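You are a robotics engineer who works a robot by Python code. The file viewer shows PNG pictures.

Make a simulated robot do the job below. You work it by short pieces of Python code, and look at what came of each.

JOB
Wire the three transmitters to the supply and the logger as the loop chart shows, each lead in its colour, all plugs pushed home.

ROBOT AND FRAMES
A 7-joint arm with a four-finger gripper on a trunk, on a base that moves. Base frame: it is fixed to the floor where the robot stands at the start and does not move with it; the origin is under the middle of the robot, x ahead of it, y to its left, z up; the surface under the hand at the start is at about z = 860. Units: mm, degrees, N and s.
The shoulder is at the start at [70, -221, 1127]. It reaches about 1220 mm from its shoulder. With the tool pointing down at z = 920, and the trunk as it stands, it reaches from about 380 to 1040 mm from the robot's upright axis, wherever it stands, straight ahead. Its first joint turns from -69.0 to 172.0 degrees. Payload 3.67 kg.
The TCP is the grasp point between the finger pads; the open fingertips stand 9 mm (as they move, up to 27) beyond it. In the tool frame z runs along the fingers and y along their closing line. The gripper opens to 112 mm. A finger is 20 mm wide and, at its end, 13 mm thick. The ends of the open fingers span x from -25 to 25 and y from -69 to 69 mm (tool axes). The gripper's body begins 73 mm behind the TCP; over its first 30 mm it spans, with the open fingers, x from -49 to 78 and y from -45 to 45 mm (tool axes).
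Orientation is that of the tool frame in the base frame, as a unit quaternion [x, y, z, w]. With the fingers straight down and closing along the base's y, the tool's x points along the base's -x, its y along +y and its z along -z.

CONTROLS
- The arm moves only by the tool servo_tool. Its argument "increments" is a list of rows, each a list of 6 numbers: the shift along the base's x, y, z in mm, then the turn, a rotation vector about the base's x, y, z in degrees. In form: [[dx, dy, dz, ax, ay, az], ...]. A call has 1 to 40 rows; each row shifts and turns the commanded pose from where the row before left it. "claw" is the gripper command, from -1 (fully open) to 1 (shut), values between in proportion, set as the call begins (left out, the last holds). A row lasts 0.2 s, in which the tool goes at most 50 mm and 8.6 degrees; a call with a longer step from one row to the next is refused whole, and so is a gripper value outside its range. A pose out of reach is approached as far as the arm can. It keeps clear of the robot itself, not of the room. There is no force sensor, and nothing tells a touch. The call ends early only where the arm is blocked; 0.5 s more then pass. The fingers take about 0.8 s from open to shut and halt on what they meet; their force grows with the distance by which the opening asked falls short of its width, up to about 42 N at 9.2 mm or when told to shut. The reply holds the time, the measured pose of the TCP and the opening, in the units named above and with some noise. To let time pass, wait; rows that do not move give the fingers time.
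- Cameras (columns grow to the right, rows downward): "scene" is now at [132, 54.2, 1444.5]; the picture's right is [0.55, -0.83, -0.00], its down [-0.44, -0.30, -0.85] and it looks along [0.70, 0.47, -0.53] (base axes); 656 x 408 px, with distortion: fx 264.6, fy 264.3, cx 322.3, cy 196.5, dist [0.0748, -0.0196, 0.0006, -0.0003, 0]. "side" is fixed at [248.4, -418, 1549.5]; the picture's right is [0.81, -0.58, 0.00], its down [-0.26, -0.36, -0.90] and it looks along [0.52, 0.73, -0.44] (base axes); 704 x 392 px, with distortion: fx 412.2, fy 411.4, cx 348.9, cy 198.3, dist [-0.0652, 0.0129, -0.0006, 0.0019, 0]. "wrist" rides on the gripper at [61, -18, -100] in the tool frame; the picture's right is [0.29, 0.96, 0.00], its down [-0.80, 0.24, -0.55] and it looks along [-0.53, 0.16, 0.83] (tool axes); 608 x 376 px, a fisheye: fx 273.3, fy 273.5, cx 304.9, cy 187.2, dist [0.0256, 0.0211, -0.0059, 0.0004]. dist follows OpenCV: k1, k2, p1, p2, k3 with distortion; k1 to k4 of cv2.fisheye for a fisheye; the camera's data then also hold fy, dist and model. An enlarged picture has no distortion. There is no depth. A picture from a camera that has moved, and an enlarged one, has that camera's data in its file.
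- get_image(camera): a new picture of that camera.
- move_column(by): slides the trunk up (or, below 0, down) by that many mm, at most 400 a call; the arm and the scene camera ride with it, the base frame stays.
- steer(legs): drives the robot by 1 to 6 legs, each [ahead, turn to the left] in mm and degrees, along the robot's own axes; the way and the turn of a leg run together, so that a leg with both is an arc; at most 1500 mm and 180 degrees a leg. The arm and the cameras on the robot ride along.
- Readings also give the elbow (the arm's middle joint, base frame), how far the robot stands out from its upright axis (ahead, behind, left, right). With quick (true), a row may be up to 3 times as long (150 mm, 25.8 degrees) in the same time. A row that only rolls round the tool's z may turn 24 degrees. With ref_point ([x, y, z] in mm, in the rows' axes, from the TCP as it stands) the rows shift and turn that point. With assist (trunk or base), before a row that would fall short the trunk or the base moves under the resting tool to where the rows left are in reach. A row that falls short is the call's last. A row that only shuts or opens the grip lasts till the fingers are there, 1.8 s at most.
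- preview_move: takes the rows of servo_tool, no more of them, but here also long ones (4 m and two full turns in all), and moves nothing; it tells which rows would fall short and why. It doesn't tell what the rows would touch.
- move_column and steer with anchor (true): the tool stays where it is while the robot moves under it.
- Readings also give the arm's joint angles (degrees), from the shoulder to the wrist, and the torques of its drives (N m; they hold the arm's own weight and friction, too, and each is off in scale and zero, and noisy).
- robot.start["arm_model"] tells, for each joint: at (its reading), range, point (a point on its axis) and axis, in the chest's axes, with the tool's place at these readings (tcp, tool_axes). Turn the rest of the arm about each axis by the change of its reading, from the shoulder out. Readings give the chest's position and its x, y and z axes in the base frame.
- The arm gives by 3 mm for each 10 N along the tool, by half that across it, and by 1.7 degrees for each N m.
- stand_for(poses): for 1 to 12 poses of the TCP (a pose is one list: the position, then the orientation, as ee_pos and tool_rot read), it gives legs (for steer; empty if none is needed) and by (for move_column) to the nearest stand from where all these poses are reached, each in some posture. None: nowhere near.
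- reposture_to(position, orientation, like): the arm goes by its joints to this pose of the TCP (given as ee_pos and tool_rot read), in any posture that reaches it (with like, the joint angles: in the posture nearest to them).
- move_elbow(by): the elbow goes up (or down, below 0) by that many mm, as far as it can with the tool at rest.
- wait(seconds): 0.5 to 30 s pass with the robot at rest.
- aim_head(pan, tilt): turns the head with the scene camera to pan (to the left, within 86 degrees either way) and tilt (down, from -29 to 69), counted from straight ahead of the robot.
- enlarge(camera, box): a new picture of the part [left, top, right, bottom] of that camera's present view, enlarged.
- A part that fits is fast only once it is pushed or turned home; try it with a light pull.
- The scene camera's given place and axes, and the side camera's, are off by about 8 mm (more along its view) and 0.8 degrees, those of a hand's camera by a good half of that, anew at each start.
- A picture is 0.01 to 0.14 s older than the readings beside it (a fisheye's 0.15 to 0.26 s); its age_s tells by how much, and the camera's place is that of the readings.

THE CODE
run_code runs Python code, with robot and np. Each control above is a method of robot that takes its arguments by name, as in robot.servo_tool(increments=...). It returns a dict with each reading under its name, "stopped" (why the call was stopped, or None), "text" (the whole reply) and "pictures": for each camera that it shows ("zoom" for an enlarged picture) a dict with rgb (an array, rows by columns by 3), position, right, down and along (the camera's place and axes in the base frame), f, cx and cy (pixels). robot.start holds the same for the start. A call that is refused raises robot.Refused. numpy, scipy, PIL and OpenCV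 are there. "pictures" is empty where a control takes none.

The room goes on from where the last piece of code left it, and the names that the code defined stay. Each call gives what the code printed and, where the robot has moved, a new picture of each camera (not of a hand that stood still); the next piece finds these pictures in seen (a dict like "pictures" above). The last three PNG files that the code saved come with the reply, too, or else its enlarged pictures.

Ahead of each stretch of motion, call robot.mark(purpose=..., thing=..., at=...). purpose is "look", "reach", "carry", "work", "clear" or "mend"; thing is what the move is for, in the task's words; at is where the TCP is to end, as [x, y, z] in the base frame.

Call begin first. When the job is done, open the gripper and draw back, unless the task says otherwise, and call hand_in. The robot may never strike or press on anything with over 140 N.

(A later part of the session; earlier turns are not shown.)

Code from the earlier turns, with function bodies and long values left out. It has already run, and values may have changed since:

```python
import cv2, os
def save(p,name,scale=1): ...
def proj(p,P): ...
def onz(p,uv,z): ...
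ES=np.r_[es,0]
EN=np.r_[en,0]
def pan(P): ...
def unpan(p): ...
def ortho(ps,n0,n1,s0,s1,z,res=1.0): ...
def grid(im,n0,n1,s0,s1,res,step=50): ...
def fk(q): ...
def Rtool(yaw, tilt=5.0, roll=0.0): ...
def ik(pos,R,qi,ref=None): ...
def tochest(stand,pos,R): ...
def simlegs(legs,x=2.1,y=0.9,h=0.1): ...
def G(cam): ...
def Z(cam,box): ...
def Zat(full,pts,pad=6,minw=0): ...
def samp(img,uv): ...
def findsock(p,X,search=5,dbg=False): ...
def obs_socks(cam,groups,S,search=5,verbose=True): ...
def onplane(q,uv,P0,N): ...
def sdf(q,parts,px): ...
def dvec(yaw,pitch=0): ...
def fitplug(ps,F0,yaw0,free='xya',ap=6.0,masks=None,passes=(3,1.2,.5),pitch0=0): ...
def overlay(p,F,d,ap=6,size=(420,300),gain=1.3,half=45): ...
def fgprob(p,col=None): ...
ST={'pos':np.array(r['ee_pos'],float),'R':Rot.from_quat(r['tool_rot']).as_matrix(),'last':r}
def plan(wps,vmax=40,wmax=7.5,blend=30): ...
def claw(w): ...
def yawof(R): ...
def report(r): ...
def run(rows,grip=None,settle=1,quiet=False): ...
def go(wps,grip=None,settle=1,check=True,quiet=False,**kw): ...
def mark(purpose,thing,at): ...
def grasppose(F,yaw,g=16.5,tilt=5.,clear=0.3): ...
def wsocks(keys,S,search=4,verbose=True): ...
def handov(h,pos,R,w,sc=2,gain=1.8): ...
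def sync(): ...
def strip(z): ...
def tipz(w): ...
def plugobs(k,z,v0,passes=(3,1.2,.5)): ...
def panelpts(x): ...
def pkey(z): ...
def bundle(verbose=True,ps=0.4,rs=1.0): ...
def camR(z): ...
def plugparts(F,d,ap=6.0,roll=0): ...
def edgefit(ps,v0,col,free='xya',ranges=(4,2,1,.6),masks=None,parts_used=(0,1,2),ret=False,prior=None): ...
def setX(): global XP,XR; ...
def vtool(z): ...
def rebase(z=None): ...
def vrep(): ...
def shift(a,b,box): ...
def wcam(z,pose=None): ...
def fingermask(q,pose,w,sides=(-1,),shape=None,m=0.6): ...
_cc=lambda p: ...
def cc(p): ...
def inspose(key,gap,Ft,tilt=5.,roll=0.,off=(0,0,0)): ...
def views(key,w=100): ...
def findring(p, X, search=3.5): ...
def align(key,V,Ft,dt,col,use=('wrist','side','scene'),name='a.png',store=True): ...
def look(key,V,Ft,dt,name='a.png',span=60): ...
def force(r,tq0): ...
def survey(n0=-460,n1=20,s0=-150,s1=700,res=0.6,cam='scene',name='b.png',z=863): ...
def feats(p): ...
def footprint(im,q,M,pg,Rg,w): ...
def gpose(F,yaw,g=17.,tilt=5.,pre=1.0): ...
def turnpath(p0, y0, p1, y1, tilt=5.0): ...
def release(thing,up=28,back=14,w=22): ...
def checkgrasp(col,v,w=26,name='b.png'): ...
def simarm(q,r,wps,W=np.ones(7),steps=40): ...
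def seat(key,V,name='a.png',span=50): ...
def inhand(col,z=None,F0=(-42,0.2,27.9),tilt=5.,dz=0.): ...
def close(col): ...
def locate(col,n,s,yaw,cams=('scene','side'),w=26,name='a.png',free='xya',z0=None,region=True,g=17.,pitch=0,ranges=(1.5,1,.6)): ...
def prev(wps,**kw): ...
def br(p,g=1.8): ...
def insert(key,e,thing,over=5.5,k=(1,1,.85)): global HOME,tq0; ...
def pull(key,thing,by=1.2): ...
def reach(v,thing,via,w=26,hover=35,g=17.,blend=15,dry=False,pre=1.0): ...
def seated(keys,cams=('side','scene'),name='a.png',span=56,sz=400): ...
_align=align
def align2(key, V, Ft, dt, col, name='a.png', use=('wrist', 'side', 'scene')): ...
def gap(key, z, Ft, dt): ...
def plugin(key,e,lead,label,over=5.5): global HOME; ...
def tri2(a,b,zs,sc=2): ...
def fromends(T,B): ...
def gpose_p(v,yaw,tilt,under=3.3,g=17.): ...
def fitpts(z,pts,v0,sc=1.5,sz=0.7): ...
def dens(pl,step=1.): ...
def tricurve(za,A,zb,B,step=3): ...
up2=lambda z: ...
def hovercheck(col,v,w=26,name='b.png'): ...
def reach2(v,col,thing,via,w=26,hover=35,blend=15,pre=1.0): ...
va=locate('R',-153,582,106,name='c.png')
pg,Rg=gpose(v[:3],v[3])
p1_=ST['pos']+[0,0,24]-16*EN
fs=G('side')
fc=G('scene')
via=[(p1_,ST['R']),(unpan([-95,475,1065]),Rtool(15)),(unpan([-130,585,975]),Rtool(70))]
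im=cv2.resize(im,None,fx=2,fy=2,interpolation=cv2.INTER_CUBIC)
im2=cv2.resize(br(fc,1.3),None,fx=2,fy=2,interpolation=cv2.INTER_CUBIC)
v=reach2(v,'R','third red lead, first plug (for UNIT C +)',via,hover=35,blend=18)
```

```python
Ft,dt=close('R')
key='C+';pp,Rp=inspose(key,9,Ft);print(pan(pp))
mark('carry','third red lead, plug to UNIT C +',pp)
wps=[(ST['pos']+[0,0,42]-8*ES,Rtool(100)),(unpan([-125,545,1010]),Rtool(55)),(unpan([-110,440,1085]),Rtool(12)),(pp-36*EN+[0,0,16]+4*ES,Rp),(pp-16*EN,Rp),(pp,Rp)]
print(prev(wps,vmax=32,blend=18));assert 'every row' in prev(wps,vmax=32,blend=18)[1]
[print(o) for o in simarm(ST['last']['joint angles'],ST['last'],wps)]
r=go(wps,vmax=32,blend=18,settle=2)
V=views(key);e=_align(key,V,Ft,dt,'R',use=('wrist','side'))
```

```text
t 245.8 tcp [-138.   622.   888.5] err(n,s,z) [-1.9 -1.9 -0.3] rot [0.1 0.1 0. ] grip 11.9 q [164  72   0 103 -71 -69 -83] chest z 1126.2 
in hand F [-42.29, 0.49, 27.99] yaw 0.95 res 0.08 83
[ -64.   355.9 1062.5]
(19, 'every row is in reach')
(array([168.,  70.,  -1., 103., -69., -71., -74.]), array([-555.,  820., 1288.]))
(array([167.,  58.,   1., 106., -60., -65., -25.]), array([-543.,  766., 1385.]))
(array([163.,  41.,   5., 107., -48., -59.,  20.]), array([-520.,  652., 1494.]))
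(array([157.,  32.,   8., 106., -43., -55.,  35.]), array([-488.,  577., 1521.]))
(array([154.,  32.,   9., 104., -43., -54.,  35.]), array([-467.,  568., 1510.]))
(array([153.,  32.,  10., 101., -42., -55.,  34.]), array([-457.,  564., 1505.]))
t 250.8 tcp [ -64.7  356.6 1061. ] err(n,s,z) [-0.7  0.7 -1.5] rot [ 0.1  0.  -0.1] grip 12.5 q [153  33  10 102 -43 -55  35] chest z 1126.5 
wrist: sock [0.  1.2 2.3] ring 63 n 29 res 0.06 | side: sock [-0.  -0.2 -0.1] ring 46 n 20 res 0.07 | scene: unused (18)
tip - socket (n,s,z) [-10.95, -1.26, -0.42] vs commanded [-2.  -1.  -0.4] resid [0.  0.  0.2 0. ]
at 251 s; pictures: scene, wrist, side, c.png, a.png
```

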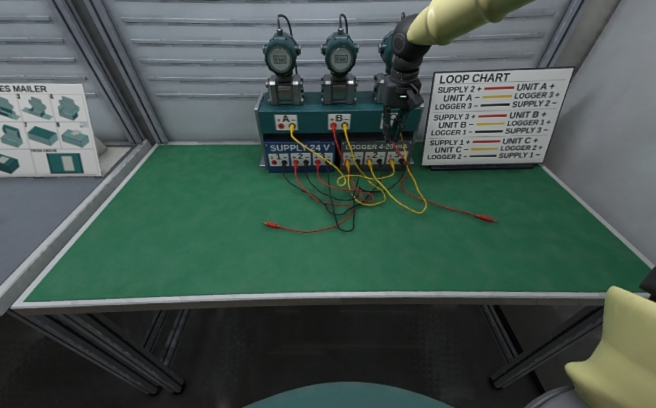

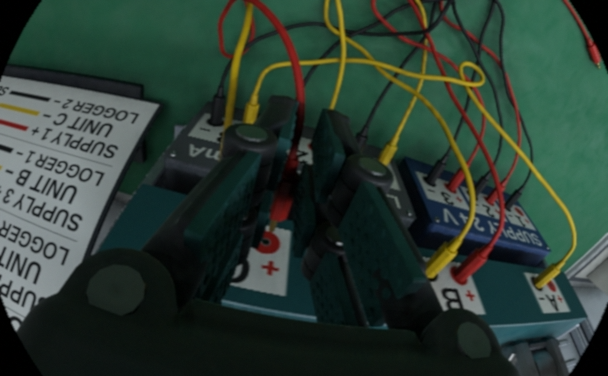

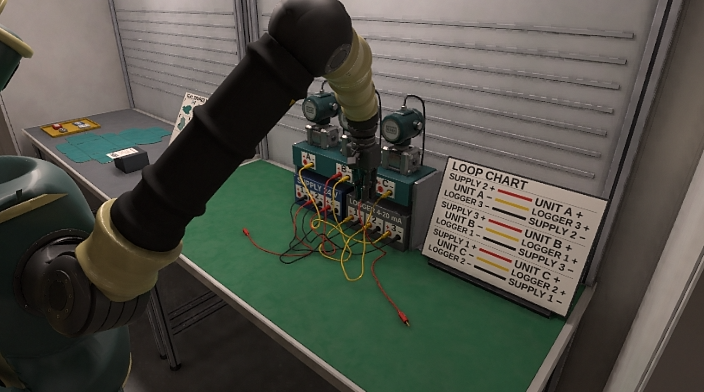

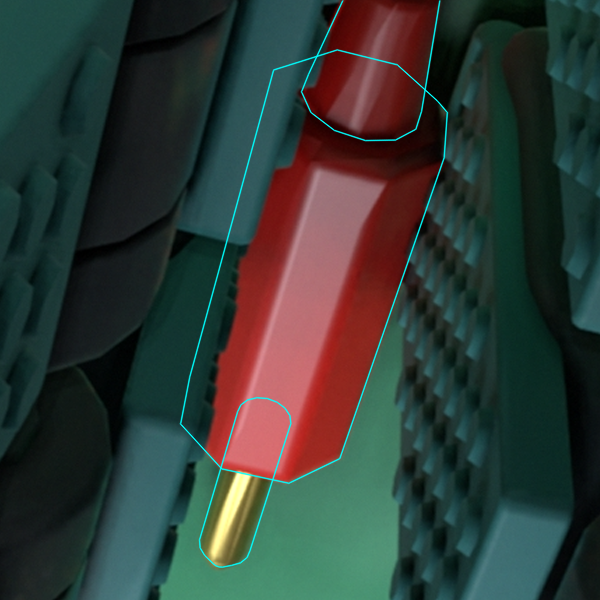

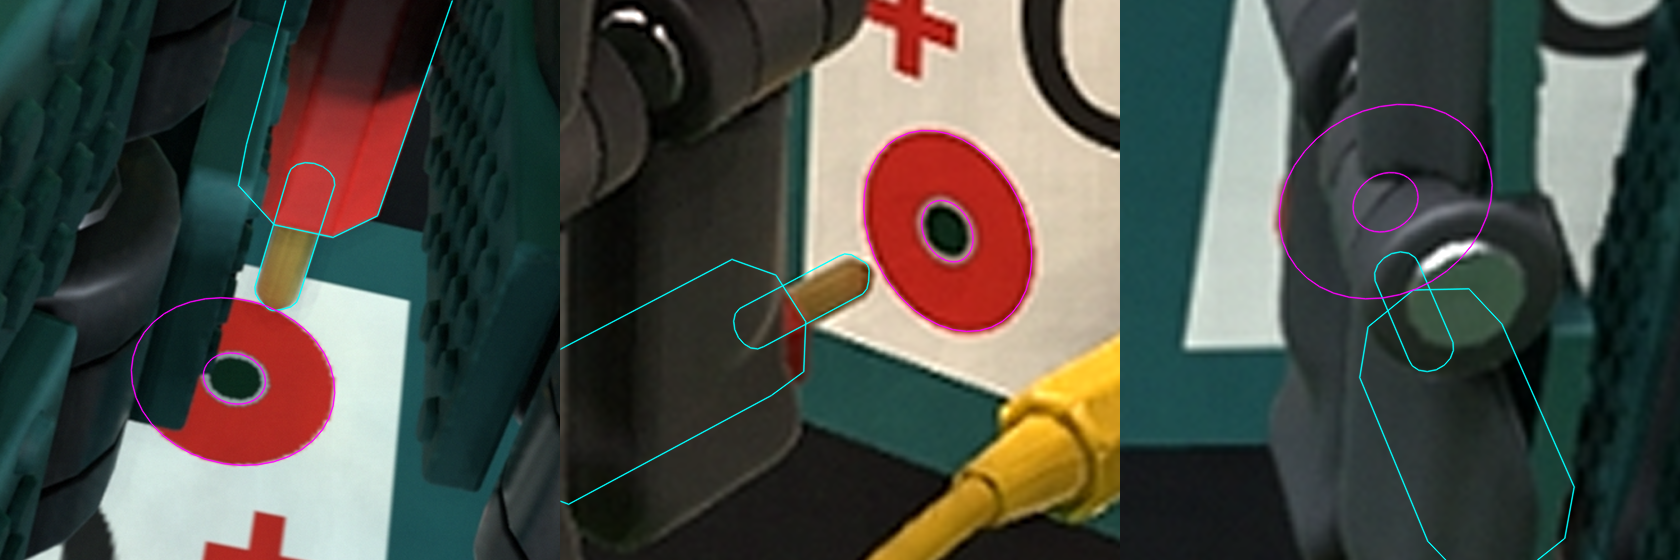

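```python
plugin(key,e,'third red lead','UNIT C +')
pts=[unpan([n,s,z]) for n in(-260,0) for s in(300,680) for z in(860,1050)]
za=Zat(G('scene'),pts,2);zb=Zat(G('side'),pts,2);save(up2(za),'b.png');save(up2(zb),'c.png')
```

```text
t 252.7 tcp [ -38.6  356.7 1061.9] err(n,s,z) [-6.1 -0.4 -1. ] rot [0.  0.6 0.2] grip 12.0 q [150  32  12  97 -42 -57  32] chest z 1126.0 
force [13.5  4.5  0.9] gap 0.27
t 253.4 tcp [ -38.4  356.8 1061.1] err(n,s,z) [ 0.4 -0.4 -1.8] rot [ 0.2 -0.1  0.2] grip 12.0 q [150  32  11  98 -42 -56  32] chest z 1126.8 
force [-3.2  2.8  0.5] gap 0.3
at 253 s; pictures: scene, wrist, side, a.png, b.png, c.png
```

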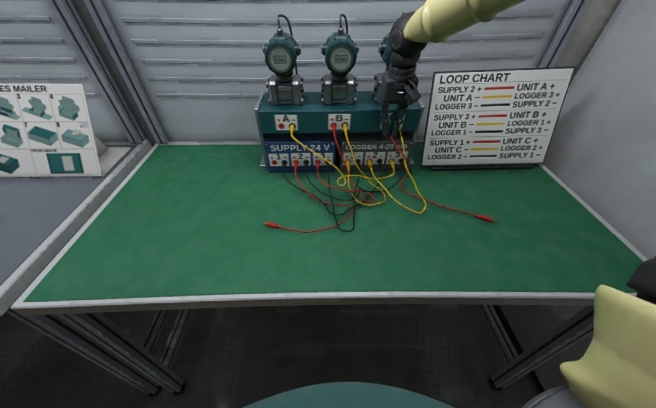

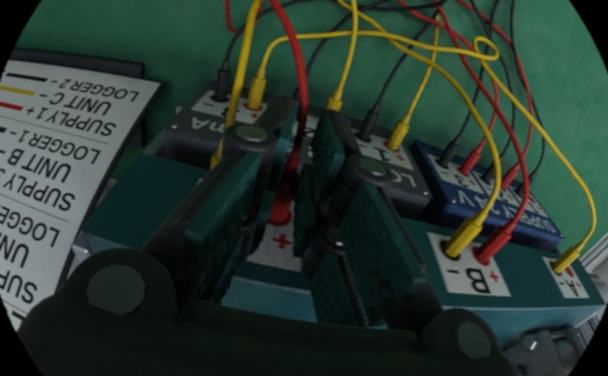

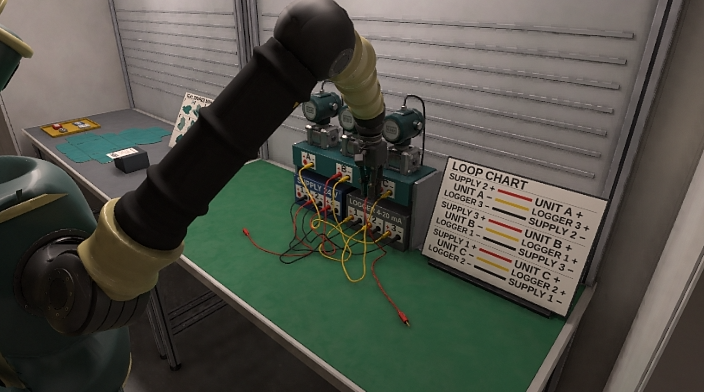

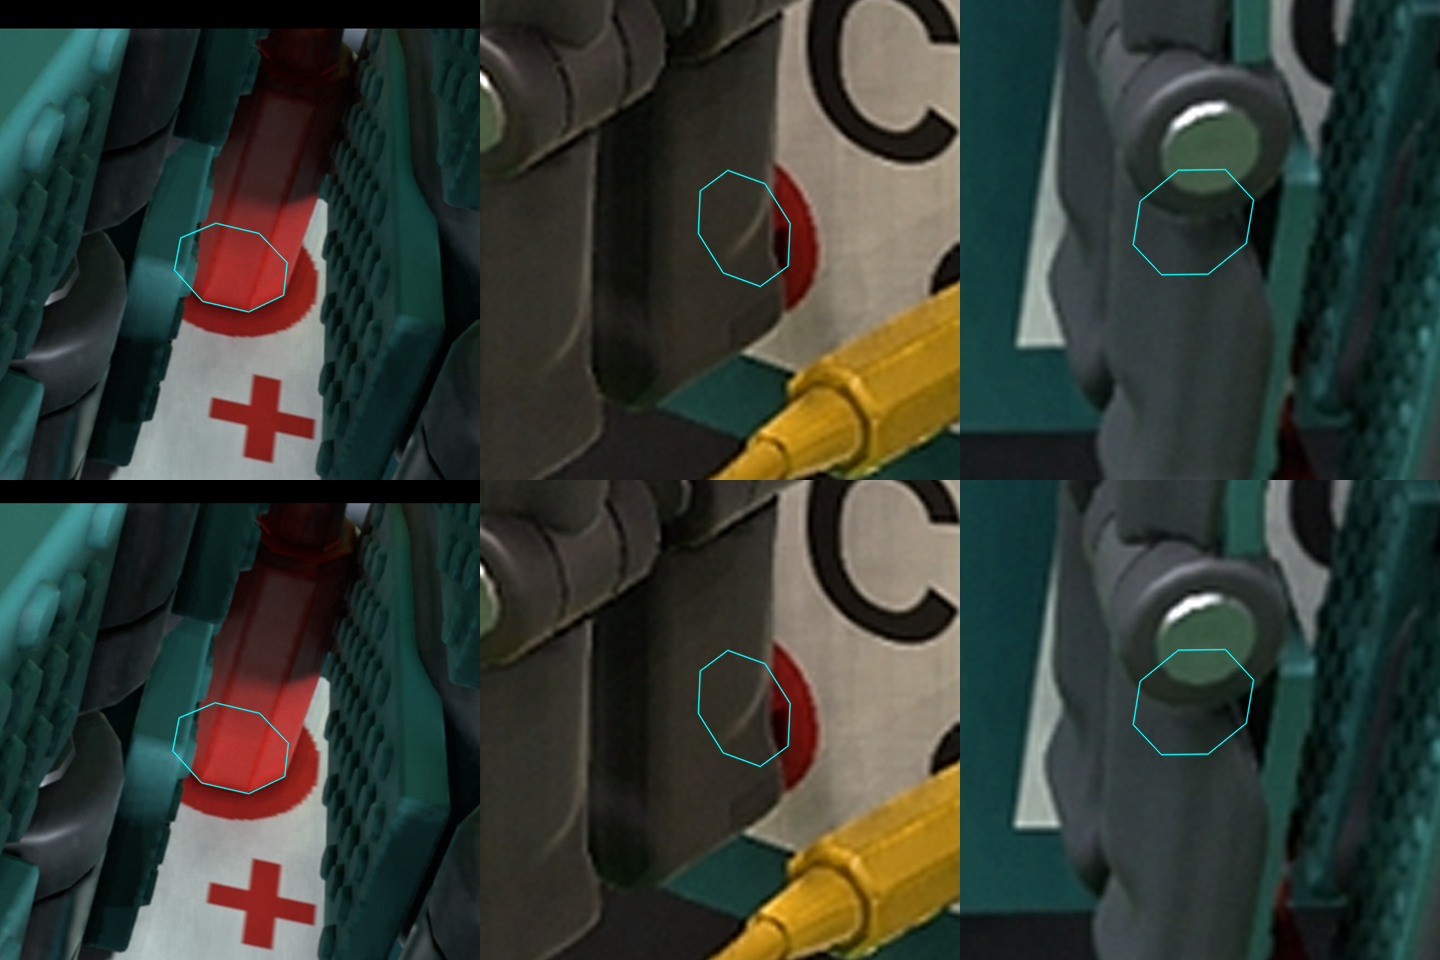

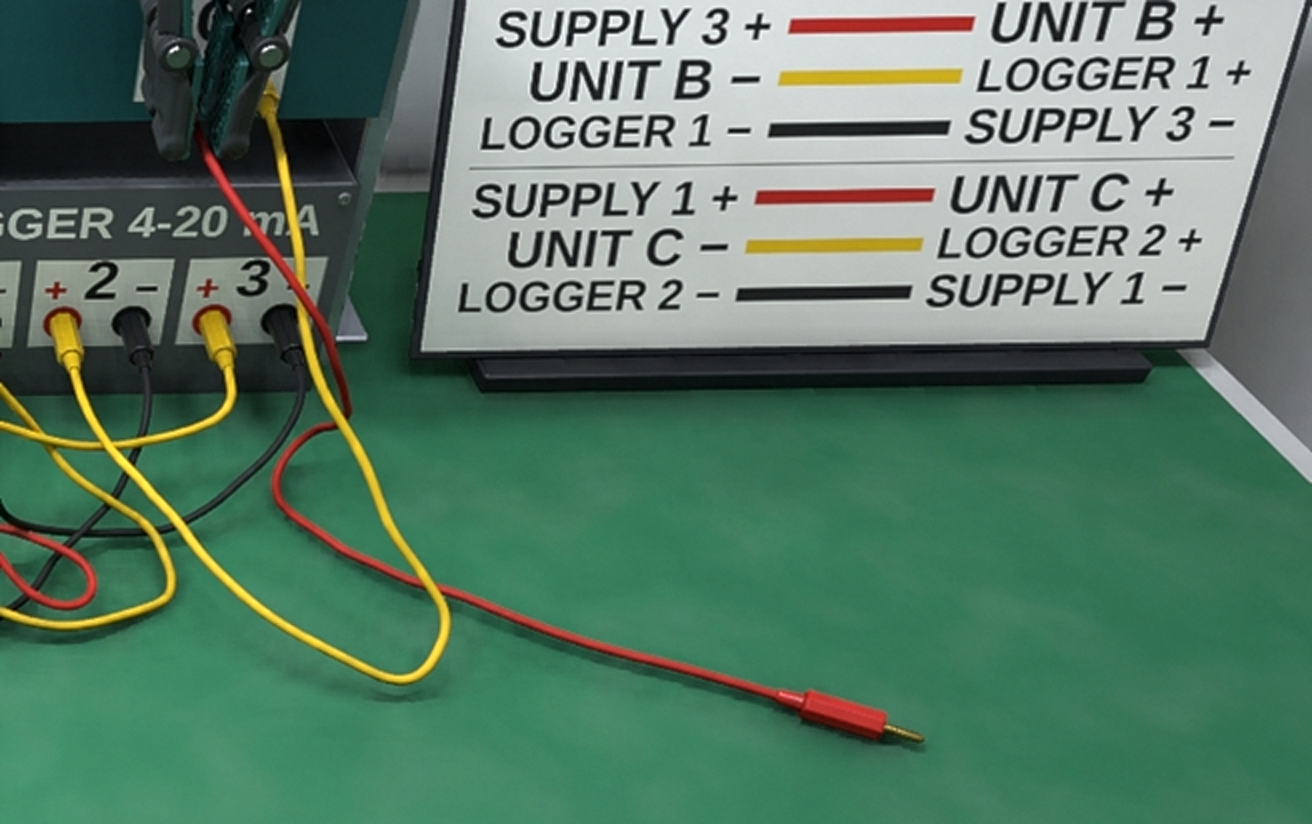

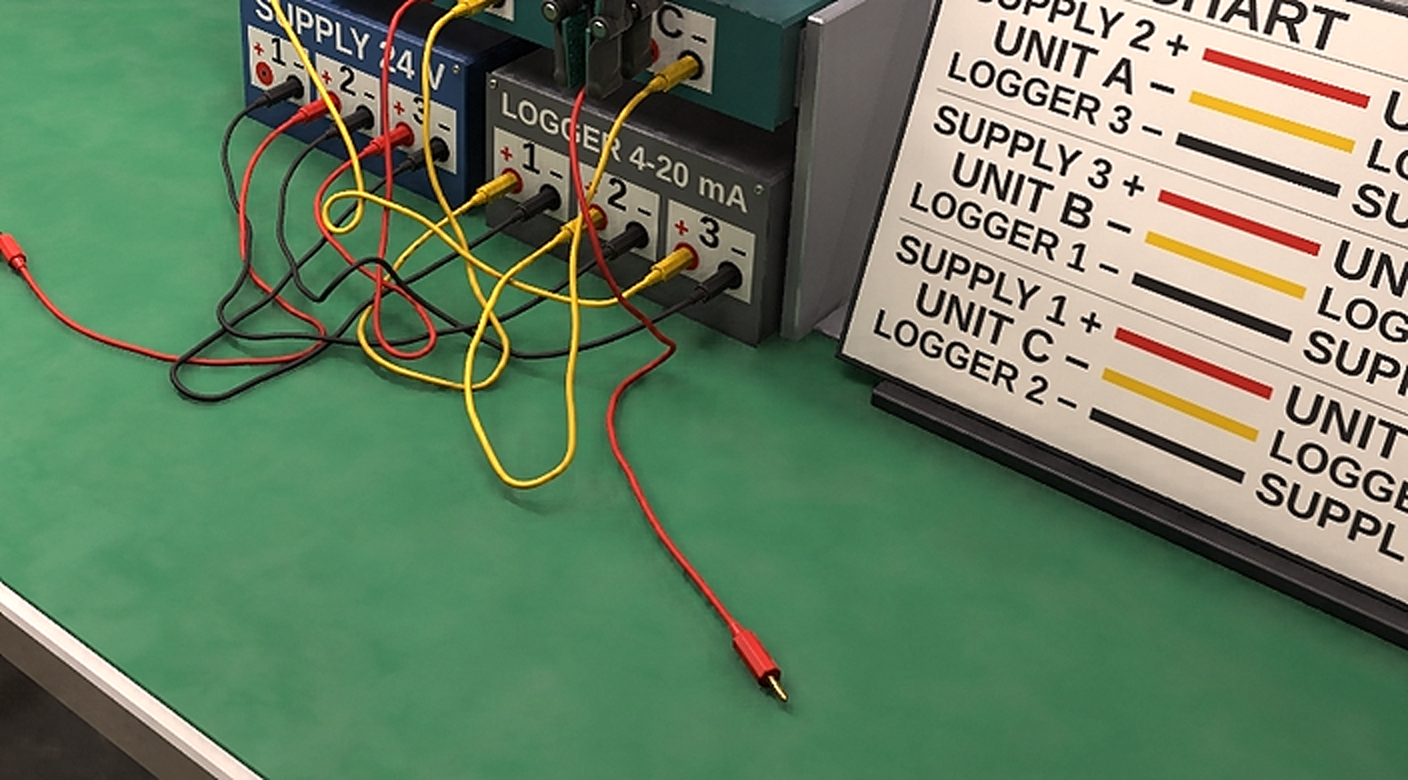

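```python
print(pan(onz(cc(za),(884/2,725/2),865.6)),pan(onz(cc(za),(780/2,695/2),865.6)))
F_=onz(cc(za),(884/2,725/2),865.6);T=onz(cc(za),(780/2,695/2),865.6);d=F_-T;yw=np.degrees(np.arctan2(-d@ES,d@EN))
v=locate('R',pan(F_)[0],pan(F_)[1],yw,name='a.png');v[:3]+=0.6*EN+2.2*ES
pg,Rg=gpose(v[:3],v[3]);print(pan(pg))
p1_=ST['pos']+[0,0,26]-16*EN
via=[(p1_,ST['R']),(unpan([-100,470,1085]),Rtool(-35)),(unpan([-180,570,1010]),Rtool(-92))]
reach(v,'',via,dry=True,hover=40)
A=np.array([(205,150),(250,225),(300,290),(335,350),(348,405),(335,425),(300,440),(278,480),(290,515),(350,555),(440,590),(600,648),(780,695)])/2
B=np.array([(583,95),(574,150),(587,215),(612,280),(650,325),(672,348),(640,372),(612,400),(615,450),(650,515),(700,585),(735,628)])/2
C_=dens(tricurve(za,A,zb,B,2),20);print(np.array([pan(p) for p in C_]).round().tolist(),len(C_)*20)
A=np.array([(272,115),(290,200),(300,290),(315,370),(350,440),(385,520),(440,600),(440,650),(400,682),(330,650),(250,600),(180,520),(110,445),(75,370)])/2
B=np.array([(645,90),(615,130),(592,200),(577,250),(575,340),(572,440),(555,472),(520,485),(485,450),(468,380),(490,305),(520,265),(565,235)])/2
C_=dens(tricurve(za,A,zb,B,2),20);print(np.array([pan(p) for p in C_]).round().tolist(),len(C_)*20)
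```

```text
[-235.   628.9  865.6] [-217.3  593.6  865.6]
plug [-235.7  627.2  865.6] yaw -118.1 pitch 0.0 roll 0.0 res 0.14 | each [([-235.4, 627.1], -118.3), ([-236.1, 627.6], -118.1)]
[-214.2  590.3  888.8]
(19, 'every row is in reach')
(array([153.,  32.,  11.,  99., -42., -58.,  33.]), array([-460.,  566., 1507.]))
(array([162.,  31.,  -5., 105., -38., -54.,  57.]), array([-519.,  580., 1539.]))
(array([162.,  23., -24., 113., -26., -42.,  96.]), array([-525.,  529., 1565.]))
(array([154.,  22., -30., 117., -18., -32., 113.]), array([-474.,  505., 1543.]))
(array([151.,  23., -29., 117., -18., -29., 113.]), array([-450.,  508., 1525.]))
[[-58.0, 358.0, 1032.0], [-73.0, 367.0, 1023.0], [-88.0, 376.0, 1013.0], [-97.0, 388.0, 1000.0], [-105.0, 400.0, 986.0], [-107.0, 411.0, 970.0], [-106.0, 420.0, 952.0], [-98.0, 427.0, 935.0], [-88.0, 433.0, 919.0], [-76.0, 435.0, 903.0], [-63.0, 434.0, 888.0], [-61.0, 425.0, 873.0], [-76.0, 418.0, 863.0], [-95.0, 420.0, 862.0], [-112.0, 430.0, 863.0], [-127.0, 443.0, 863.0], [-142.0, 456.0, 867.0], [-153.0, 471.0, 867.0], [-164.0, 488.0, 867.0], [-175.0, 504.0, 868.0], [-183.0, 522.0, 865.0], [-192.0, 540.0, 865.0], [-202.0, 557.0, 867.0], [-210.0, 575.0, 867.0]] 480
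[[-39.0, 389.0, 1038.0], [-56.0, 390.0, 1029.0], [-73.0, 392.0, 1019.0], [-85.0, 395.0, 1003.0], [-98.0, 397.0, 988.0], [-110.0, 401.0, 973.0], [-121.0, 407.0, 957.0], [-133.0, 416.0, 944.0], [-143.0, 425.0, 929.0], [-154.0, 433.0, 914.0], [-166.0, 443.0, 903.0], [-180.0, 453.0, 892.0], [-195.0, 454.0, 880.0], [-206.0, 442.0, 871.0], [-204.0, 426.0, 870.0], [-204.0, 409.0, 879.0], [-192.0, 394.0, 883.0], [-180.0, 378.0, 887.0], [-166.0, 366.0, 894.0], [-149.0, 356.0, 898.0], [-133.0, 347.0, 902.0], [-115.0, 338.0, 904.0], [-96.0, 330.0, 903.0], [-77.0, 325.0, 906.0], [-57.0, 323.0, 905.0], [-37.0, 321.0, 904.0]] 520
at 253 s; pictures: scene, wrist, side, a.png
```

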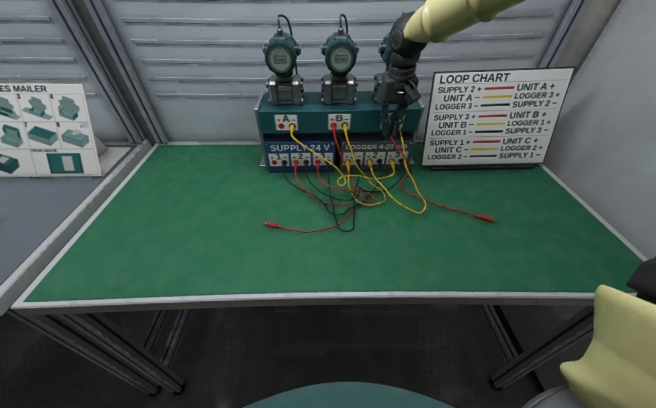

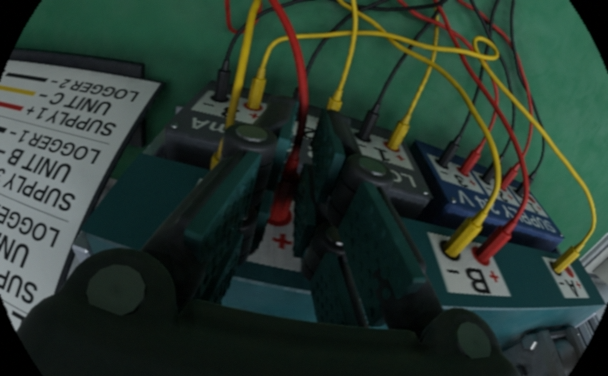

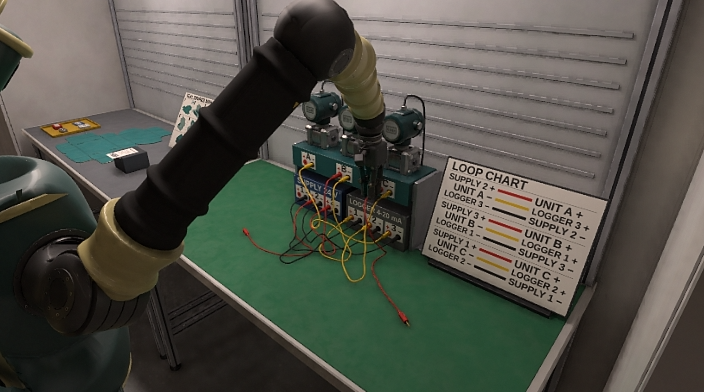

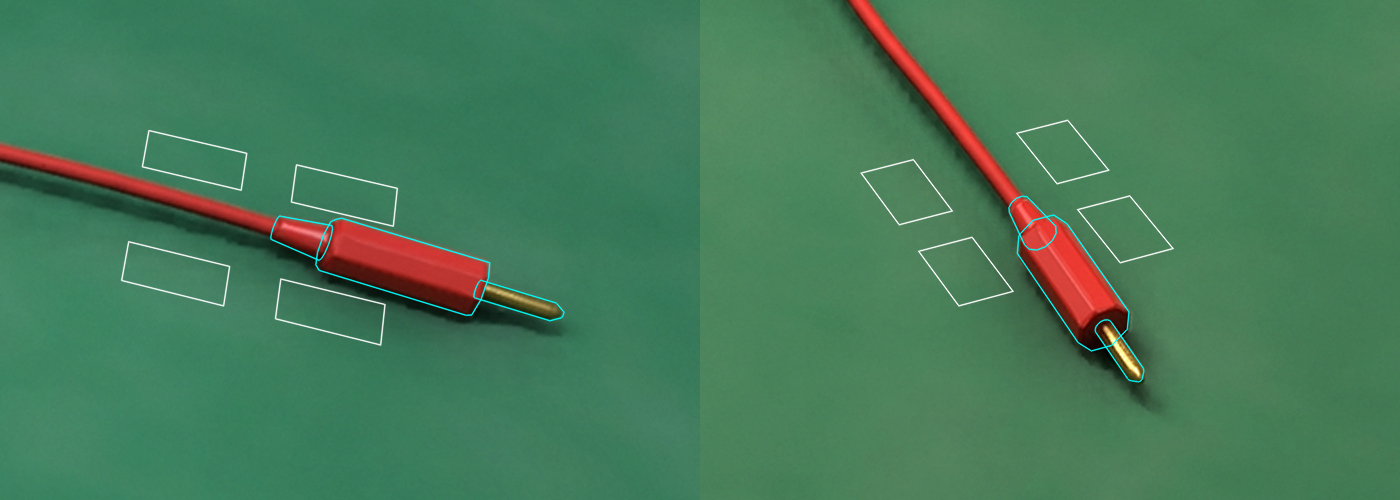

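```python
release('third red lead, plug in UNIT C +',w=21,up=26,back=16)
v=reach2(v,'R','third red lead, second plug (for SUPPLY 1 +)',via,hover=35,blend=18)
u,Ft0=checkgrasp('R',v,name='a.png')
```

```text
hover: shift [-0.   0.9  0. ] dyaw 0.6 res 0.07 175
t 260.8 tcp [-216.5  590.4  889.1] err(n,s,z) [-1.8 -0.6  0.3] rot [ 0.5 -0.1 -0.1] grip 26.3 q [151  24 -29 117 -19 -28 113] chest z 1127.6 
elbow [-453.4  515.2 1521.1]
plug in open hand [-40.6  -0.   27.8] dyaw 0.2 res 0.11 163 shift [ 0.7 -1.3  0. ]
at 261 s; pictures: scene, wrist, side, b.png, a.png
```

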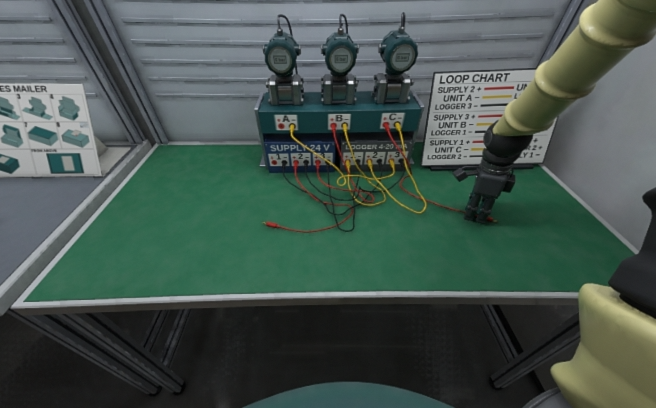

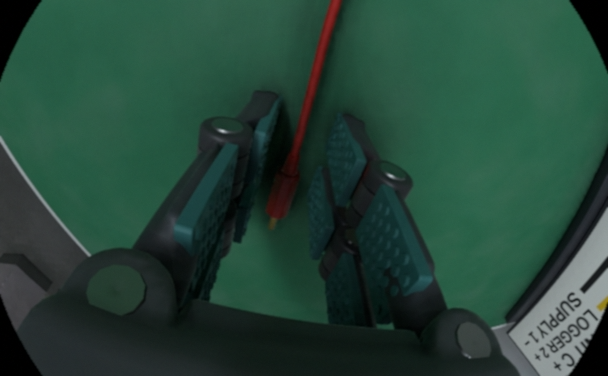

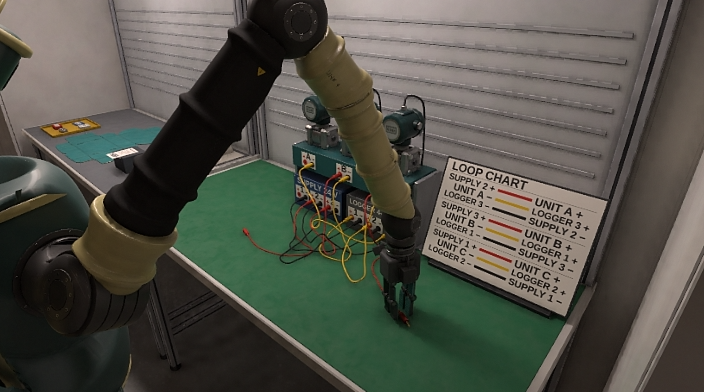

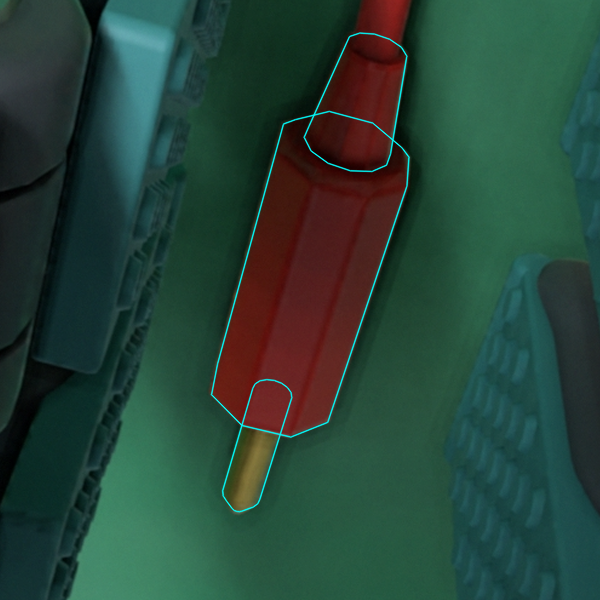

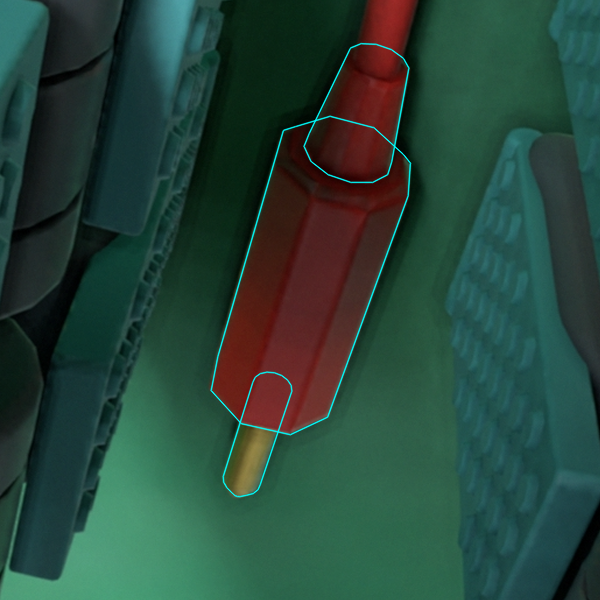

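```python
Ft,dt=close('R')
key='S1+';pp,Rp=inspose(key,9,Ft);print(pan(pp))
mark('carry','third red lead, plug to SUPPLY 1 +',pp)
wps=[(ST['pos']+[0,0,55],Rtool(-112)),(unpan([-235,570,1055]),Rtool(-75)),(unpan([-235,420,1100]),Rtool(-30)),(unpan([-235,240,1090]),Rtool(0)),(unpan([-215,110,1045]),Rtool(8))]
print(prev(wps,vmax=34,blend=25));[print(o) for o in simarm(ST['last']['joint angles'],ST['last'],wps)]
assert 'every row' in prev(wps,vmax=34,blend=25)[1]
r=go(wps,vmax=34,blend=25,settle=0)
pts=[unpan([n,s,z]) for n in(-300,0) for s in(-20,460) for z in(860,1080)]
za=Zat(G('scene'),pts,2);zb=Zat(G('side'),pts,2);save(up2(za),'b.png');save(up2(zb),'a.png')
```

```text
t 261.6 tcp [-215.2  592.   888.9] err(n,s,z) [-0.5  1.   0.1] rot [ 0.2 -0.2  0.1] grip 12.5 q [151  24 -29 117 -19 -28 113] chest z 1126.9 
in hand F [-41.96, 0.72, 27.96] yaw 1.1 res 0.08 85
[-64.1  -2.9 928.5]
(24, 'every row is in reach')
(array([157.,  22., -29., 117., -21., -34., 109.]), array([-490.,  515., 1550.]))
(array([173.,  24., -26., 120., -33., -45.,  84.]), array([-607.,  562., 1587.]))
(array([175.,  28.,  -6., 123., -39., -51.,  61.]), array([-618.,  582., 1582.]))
(array([164.,  24.,  15., 122., -40., -50.,  50.]), array([-541.,  521., 1576.]))
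(array([152.,  16.,  25., 115., -38., -46.,  51.]), array([-467.,  416., 1558.]))
t 267.0 tcp [-216.2  109.6 1043.4] err(n,s,z) [-1.2 -0.4 -1.6] rot [-0.2  0.2  0.1] grip 12.0 q [158  -3  11 115  -5 -38  22] chest z 1127.4
at 267 s; pictures: scene, wrist, side, c.png, b.png, a.png
```

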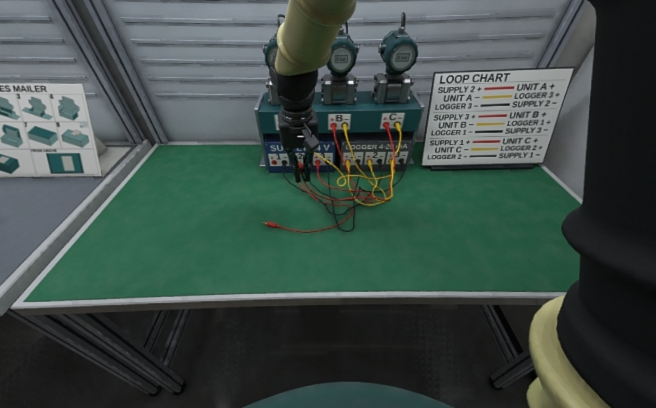

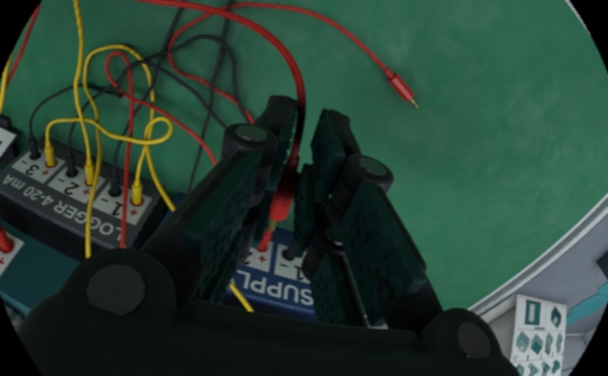

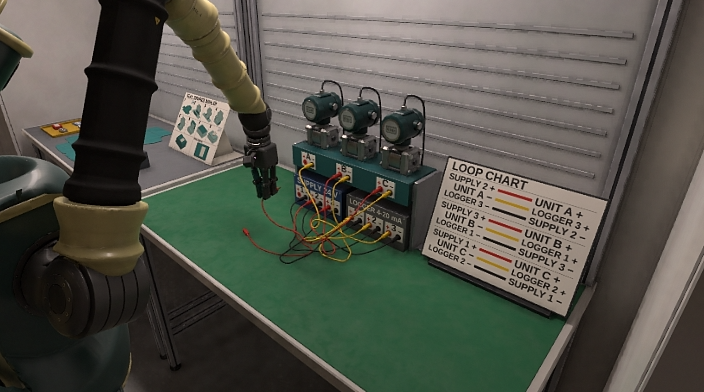

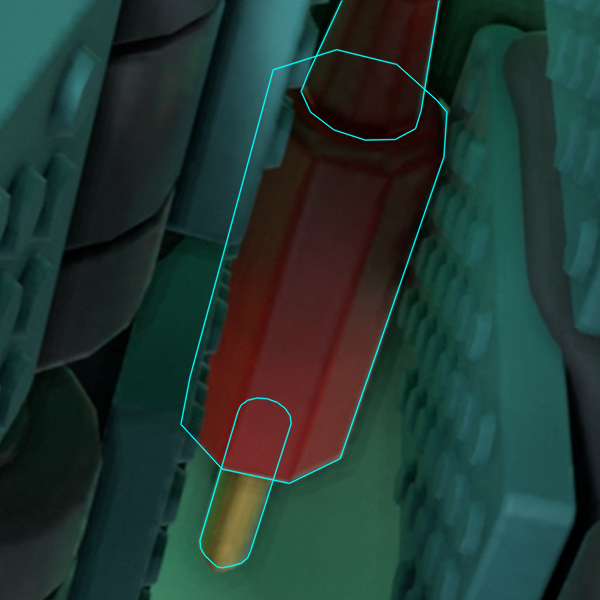

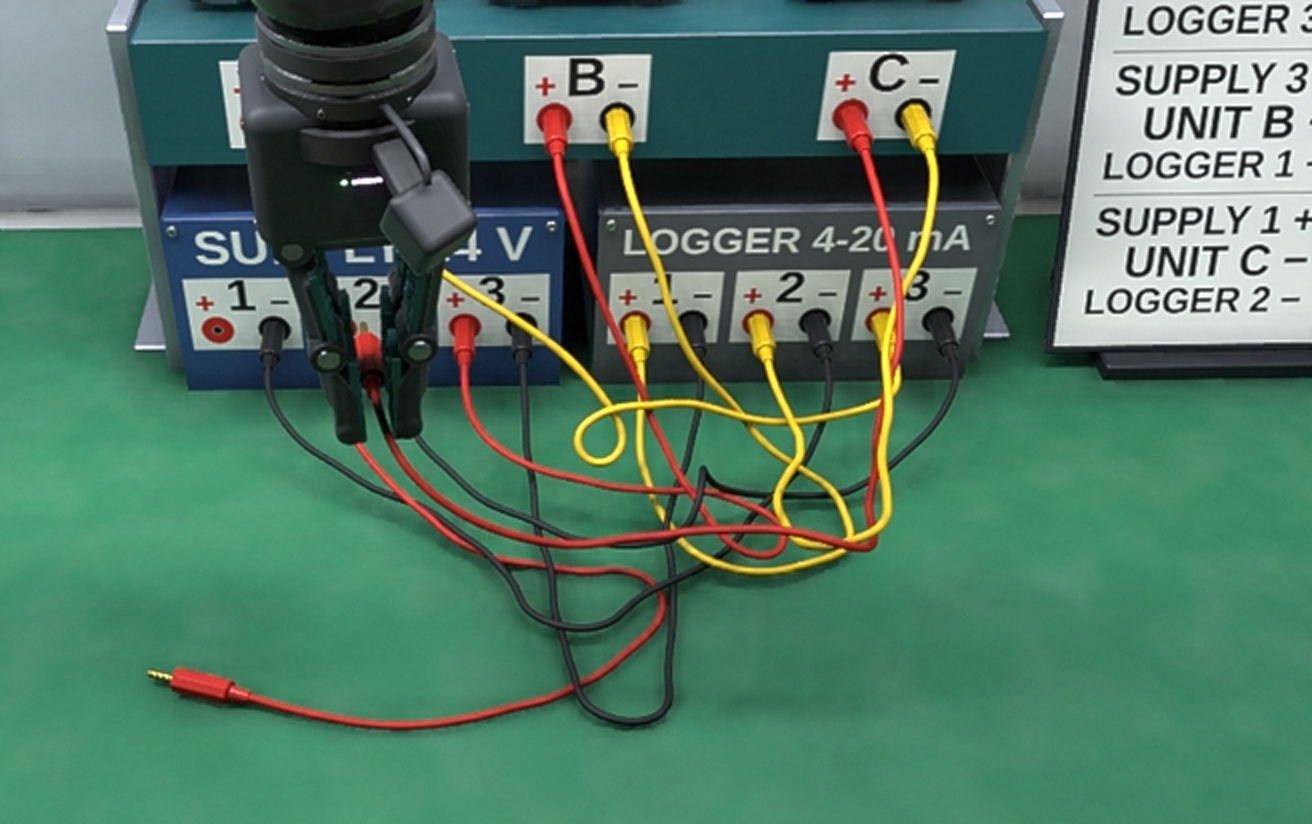

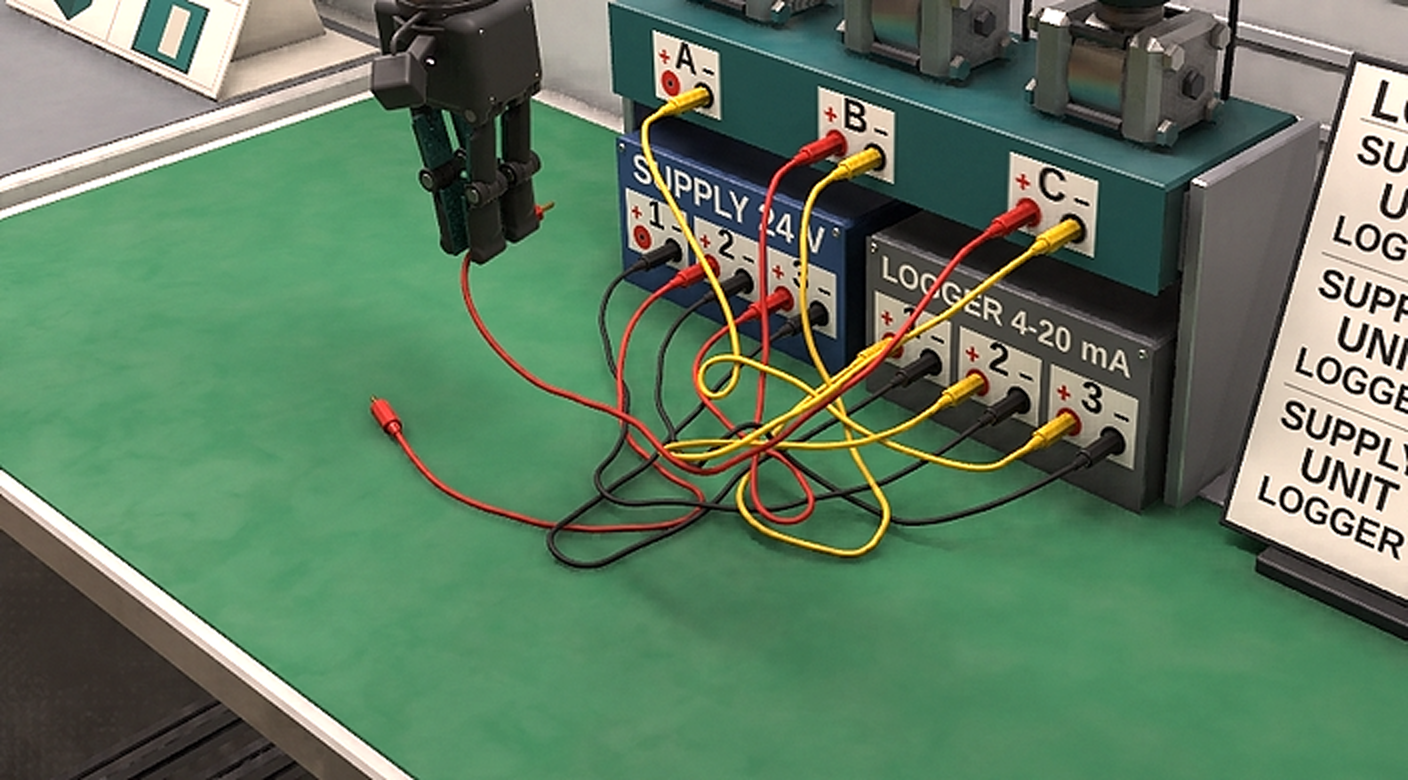

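```python
A=np.array([(862,150),(885,225),(898,290),(897,350),(880,420),(872,490),(872,540),(850,545),(800,535),(720,531),(640,540),(560,543),(480,522),(420,475),(390,430)])/2
B=np.array([(992,232),(945,275),(910,322),(870,372),(810,412),(765,450),(725,469),(690,468),(660,445),(625,417),(560,393),(505,360),(470,310),(466,262)])/2
CR=dens(tricurve(za,A,zb,B,2),20);print(np.array([pan(p) for p in CR]).round().tolist(),len(CR)*20)
A=np.array([(930,150),(933,205),(915,265),(893,320),(885,400),(882,470),(885,510),(870,533),(835,543),(795,538),(778,505),(800,450),(785,400),(768,360)])/2
B=np.array([(1032,250),(980,285),(920,325),(865,365),(800,405),(745,440),(700,457),(675,452),(672,445),(710,442),(780,443),(860,443),(905,425),(940,402)])/2
CY=dens(tricurve(za,A,zb,B,2),20);print(np.array([pan(p) for p in CY]).round().tolist(),len(CY)*20)
z1=Z('scene',[360,170,410,215]);z2=Z('side',[295,205,365,255])
print(z1['rgb'].shape,z2['rgb'].shape)
save(br(z1,1.4),'a.png');save(br(z2,1.4),'b.png')
z3=Z('wrist',[0,0,150,150]);save(br(z3,1.4),'c.png')
```

```text
[[-32.0, 355.0, 1037.0], [-51.0, 356.0, 1032.0], [-71.0, 357.0, 1028.0], [-89.0, 359.0, 1021.0], [-107.0, 360.0, 1012.0], [-124.0, 360.0, 1002.0], [-141.0, 358.0, 991.0], [-158.0, 353.0, 982.0], [-175.0, 346.0, 975.0], [-193.0, 342.0, 967.0], [-211.0, 338.0, 959.0], [-230.0, 334.0, 957.0], [-249.0, 328.0, 961.0], [-251.0, 310.0, 963.0], [-254.0, 292.0, 970.0], [-246.0, 275.0, 964.0], [-253.0, 257.0, 971.0], [-257.0, 238.0, 973.0], [-256.0, 219.0, 970.0], [-246.0, 206.0, 960.0], [-243.0, 190.0, 957.0], [-254.0, 181.0, 970.0], [-259.0, 167.0, 979.0], [-255.0, 150.0, 984.0], [-255.0, 137.0, 998.0], [-245.0, 124.0, 1008.0]] 520
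[[-36.0, 389.0, 1038.0], [-56.0, 387.0, 1034.0], [-75.0, 383.0, 1028.0], [-92.0, 376.0, 1020.0], [-108.0, 369.0, 1012.0], [-124.0, 361.0, 1002.0], [-140.0, 355.0, 993.0], [-159.0, 351.0, 988.0], [-178.0, 346.0, 983.0], [-197.0, 342.0, 979.0], [-216.0, 339.0, 974.0], [-236.0, 336.0, 972.0], [-253.0, 327.0, 971.0], [-253.0, 313.0, 966.0], [-241.0, 300.0, 956.0], [-224.0, 295.0, 952.0], [-206.0, 296.0, 945.0], [-188.0, 302.0, 939.0], [-170.0, 309.0, 933.0], [-152.0, 315.0, 928.0], [-133.0, 320.0, 922.0], [-115.0, 322.0, 914.0], [-95.0, 323.0, 910.0], [-75.0, 323.0, 908.0], [-56.0, 322.0, 907.0]] 500
(412, 656, 3) (390, 704, 3)
at 267 s; pictures: a.png, b.png, c.png
```

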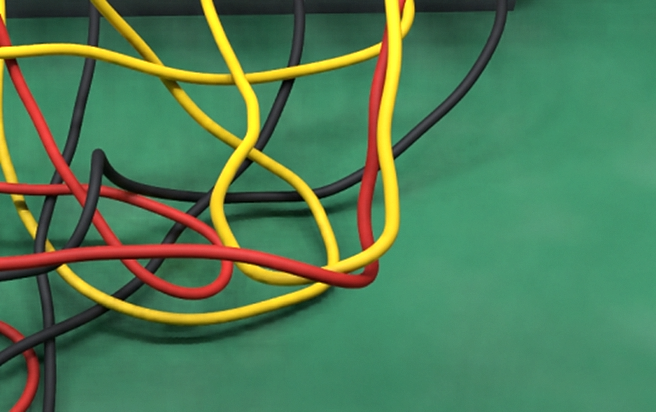

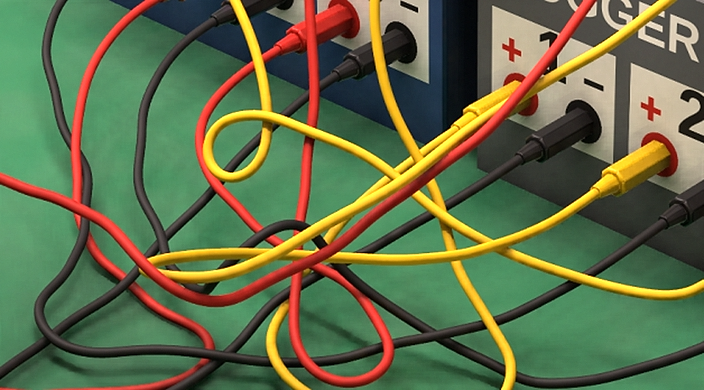

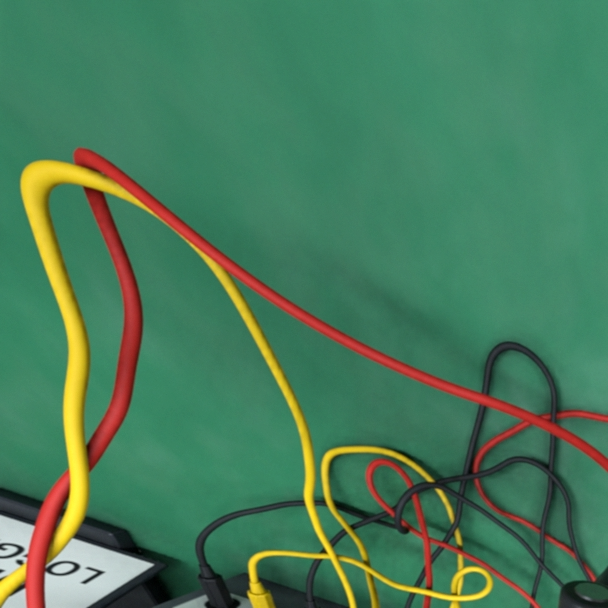

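```python
wps=[(unpan([-160,15,995]),Rtool(4)),(pp-38*EN+[0,0,24],Rp),(pp-12*EN,Rp),(pp,Rp)]
print(prev(wps,vmax=24,blend=18));assert 'every row' in prev(wps,vmax=24,blend=18)[1]
r=go(wps,vmax=24,blend=18,settle=2)
V=views(key);e=align2(key,V,Ft,dt,'R')
za=Zat(G('scene'),pts,2);zb=Zat(G('side'),pts,2);save(up2(za),'b.png');save(up2(zb),'c.png')
```

```text
(12, 'every row is in reach')
t 269.8 tcp [-66.9  -0.7 926.5] err(n,s,z) [-2.8  2.2 -2. ] rot [-0.2  0.1  0.2] grip 12.0 q [135 -11   8  89  -1 -41  29] chest z 1127.4 
wrist: sock [ 0.  -0.2  3.6] ring 61 n 29 res 0.04 | side: sock [ 0.  -0.1 -0.1] ring 33 n 42 res 0.03 | scene: unused (0)
tip - socket (n,s,z) [-12.47, 0.94, -0.23] vs commanded [-3.5  1.3 -0.2] resid [ 0.3 -0.6  1.2 -1.4]
at 270 s; pictures: scene, wrist, side, a.png, b.png, c.png
```

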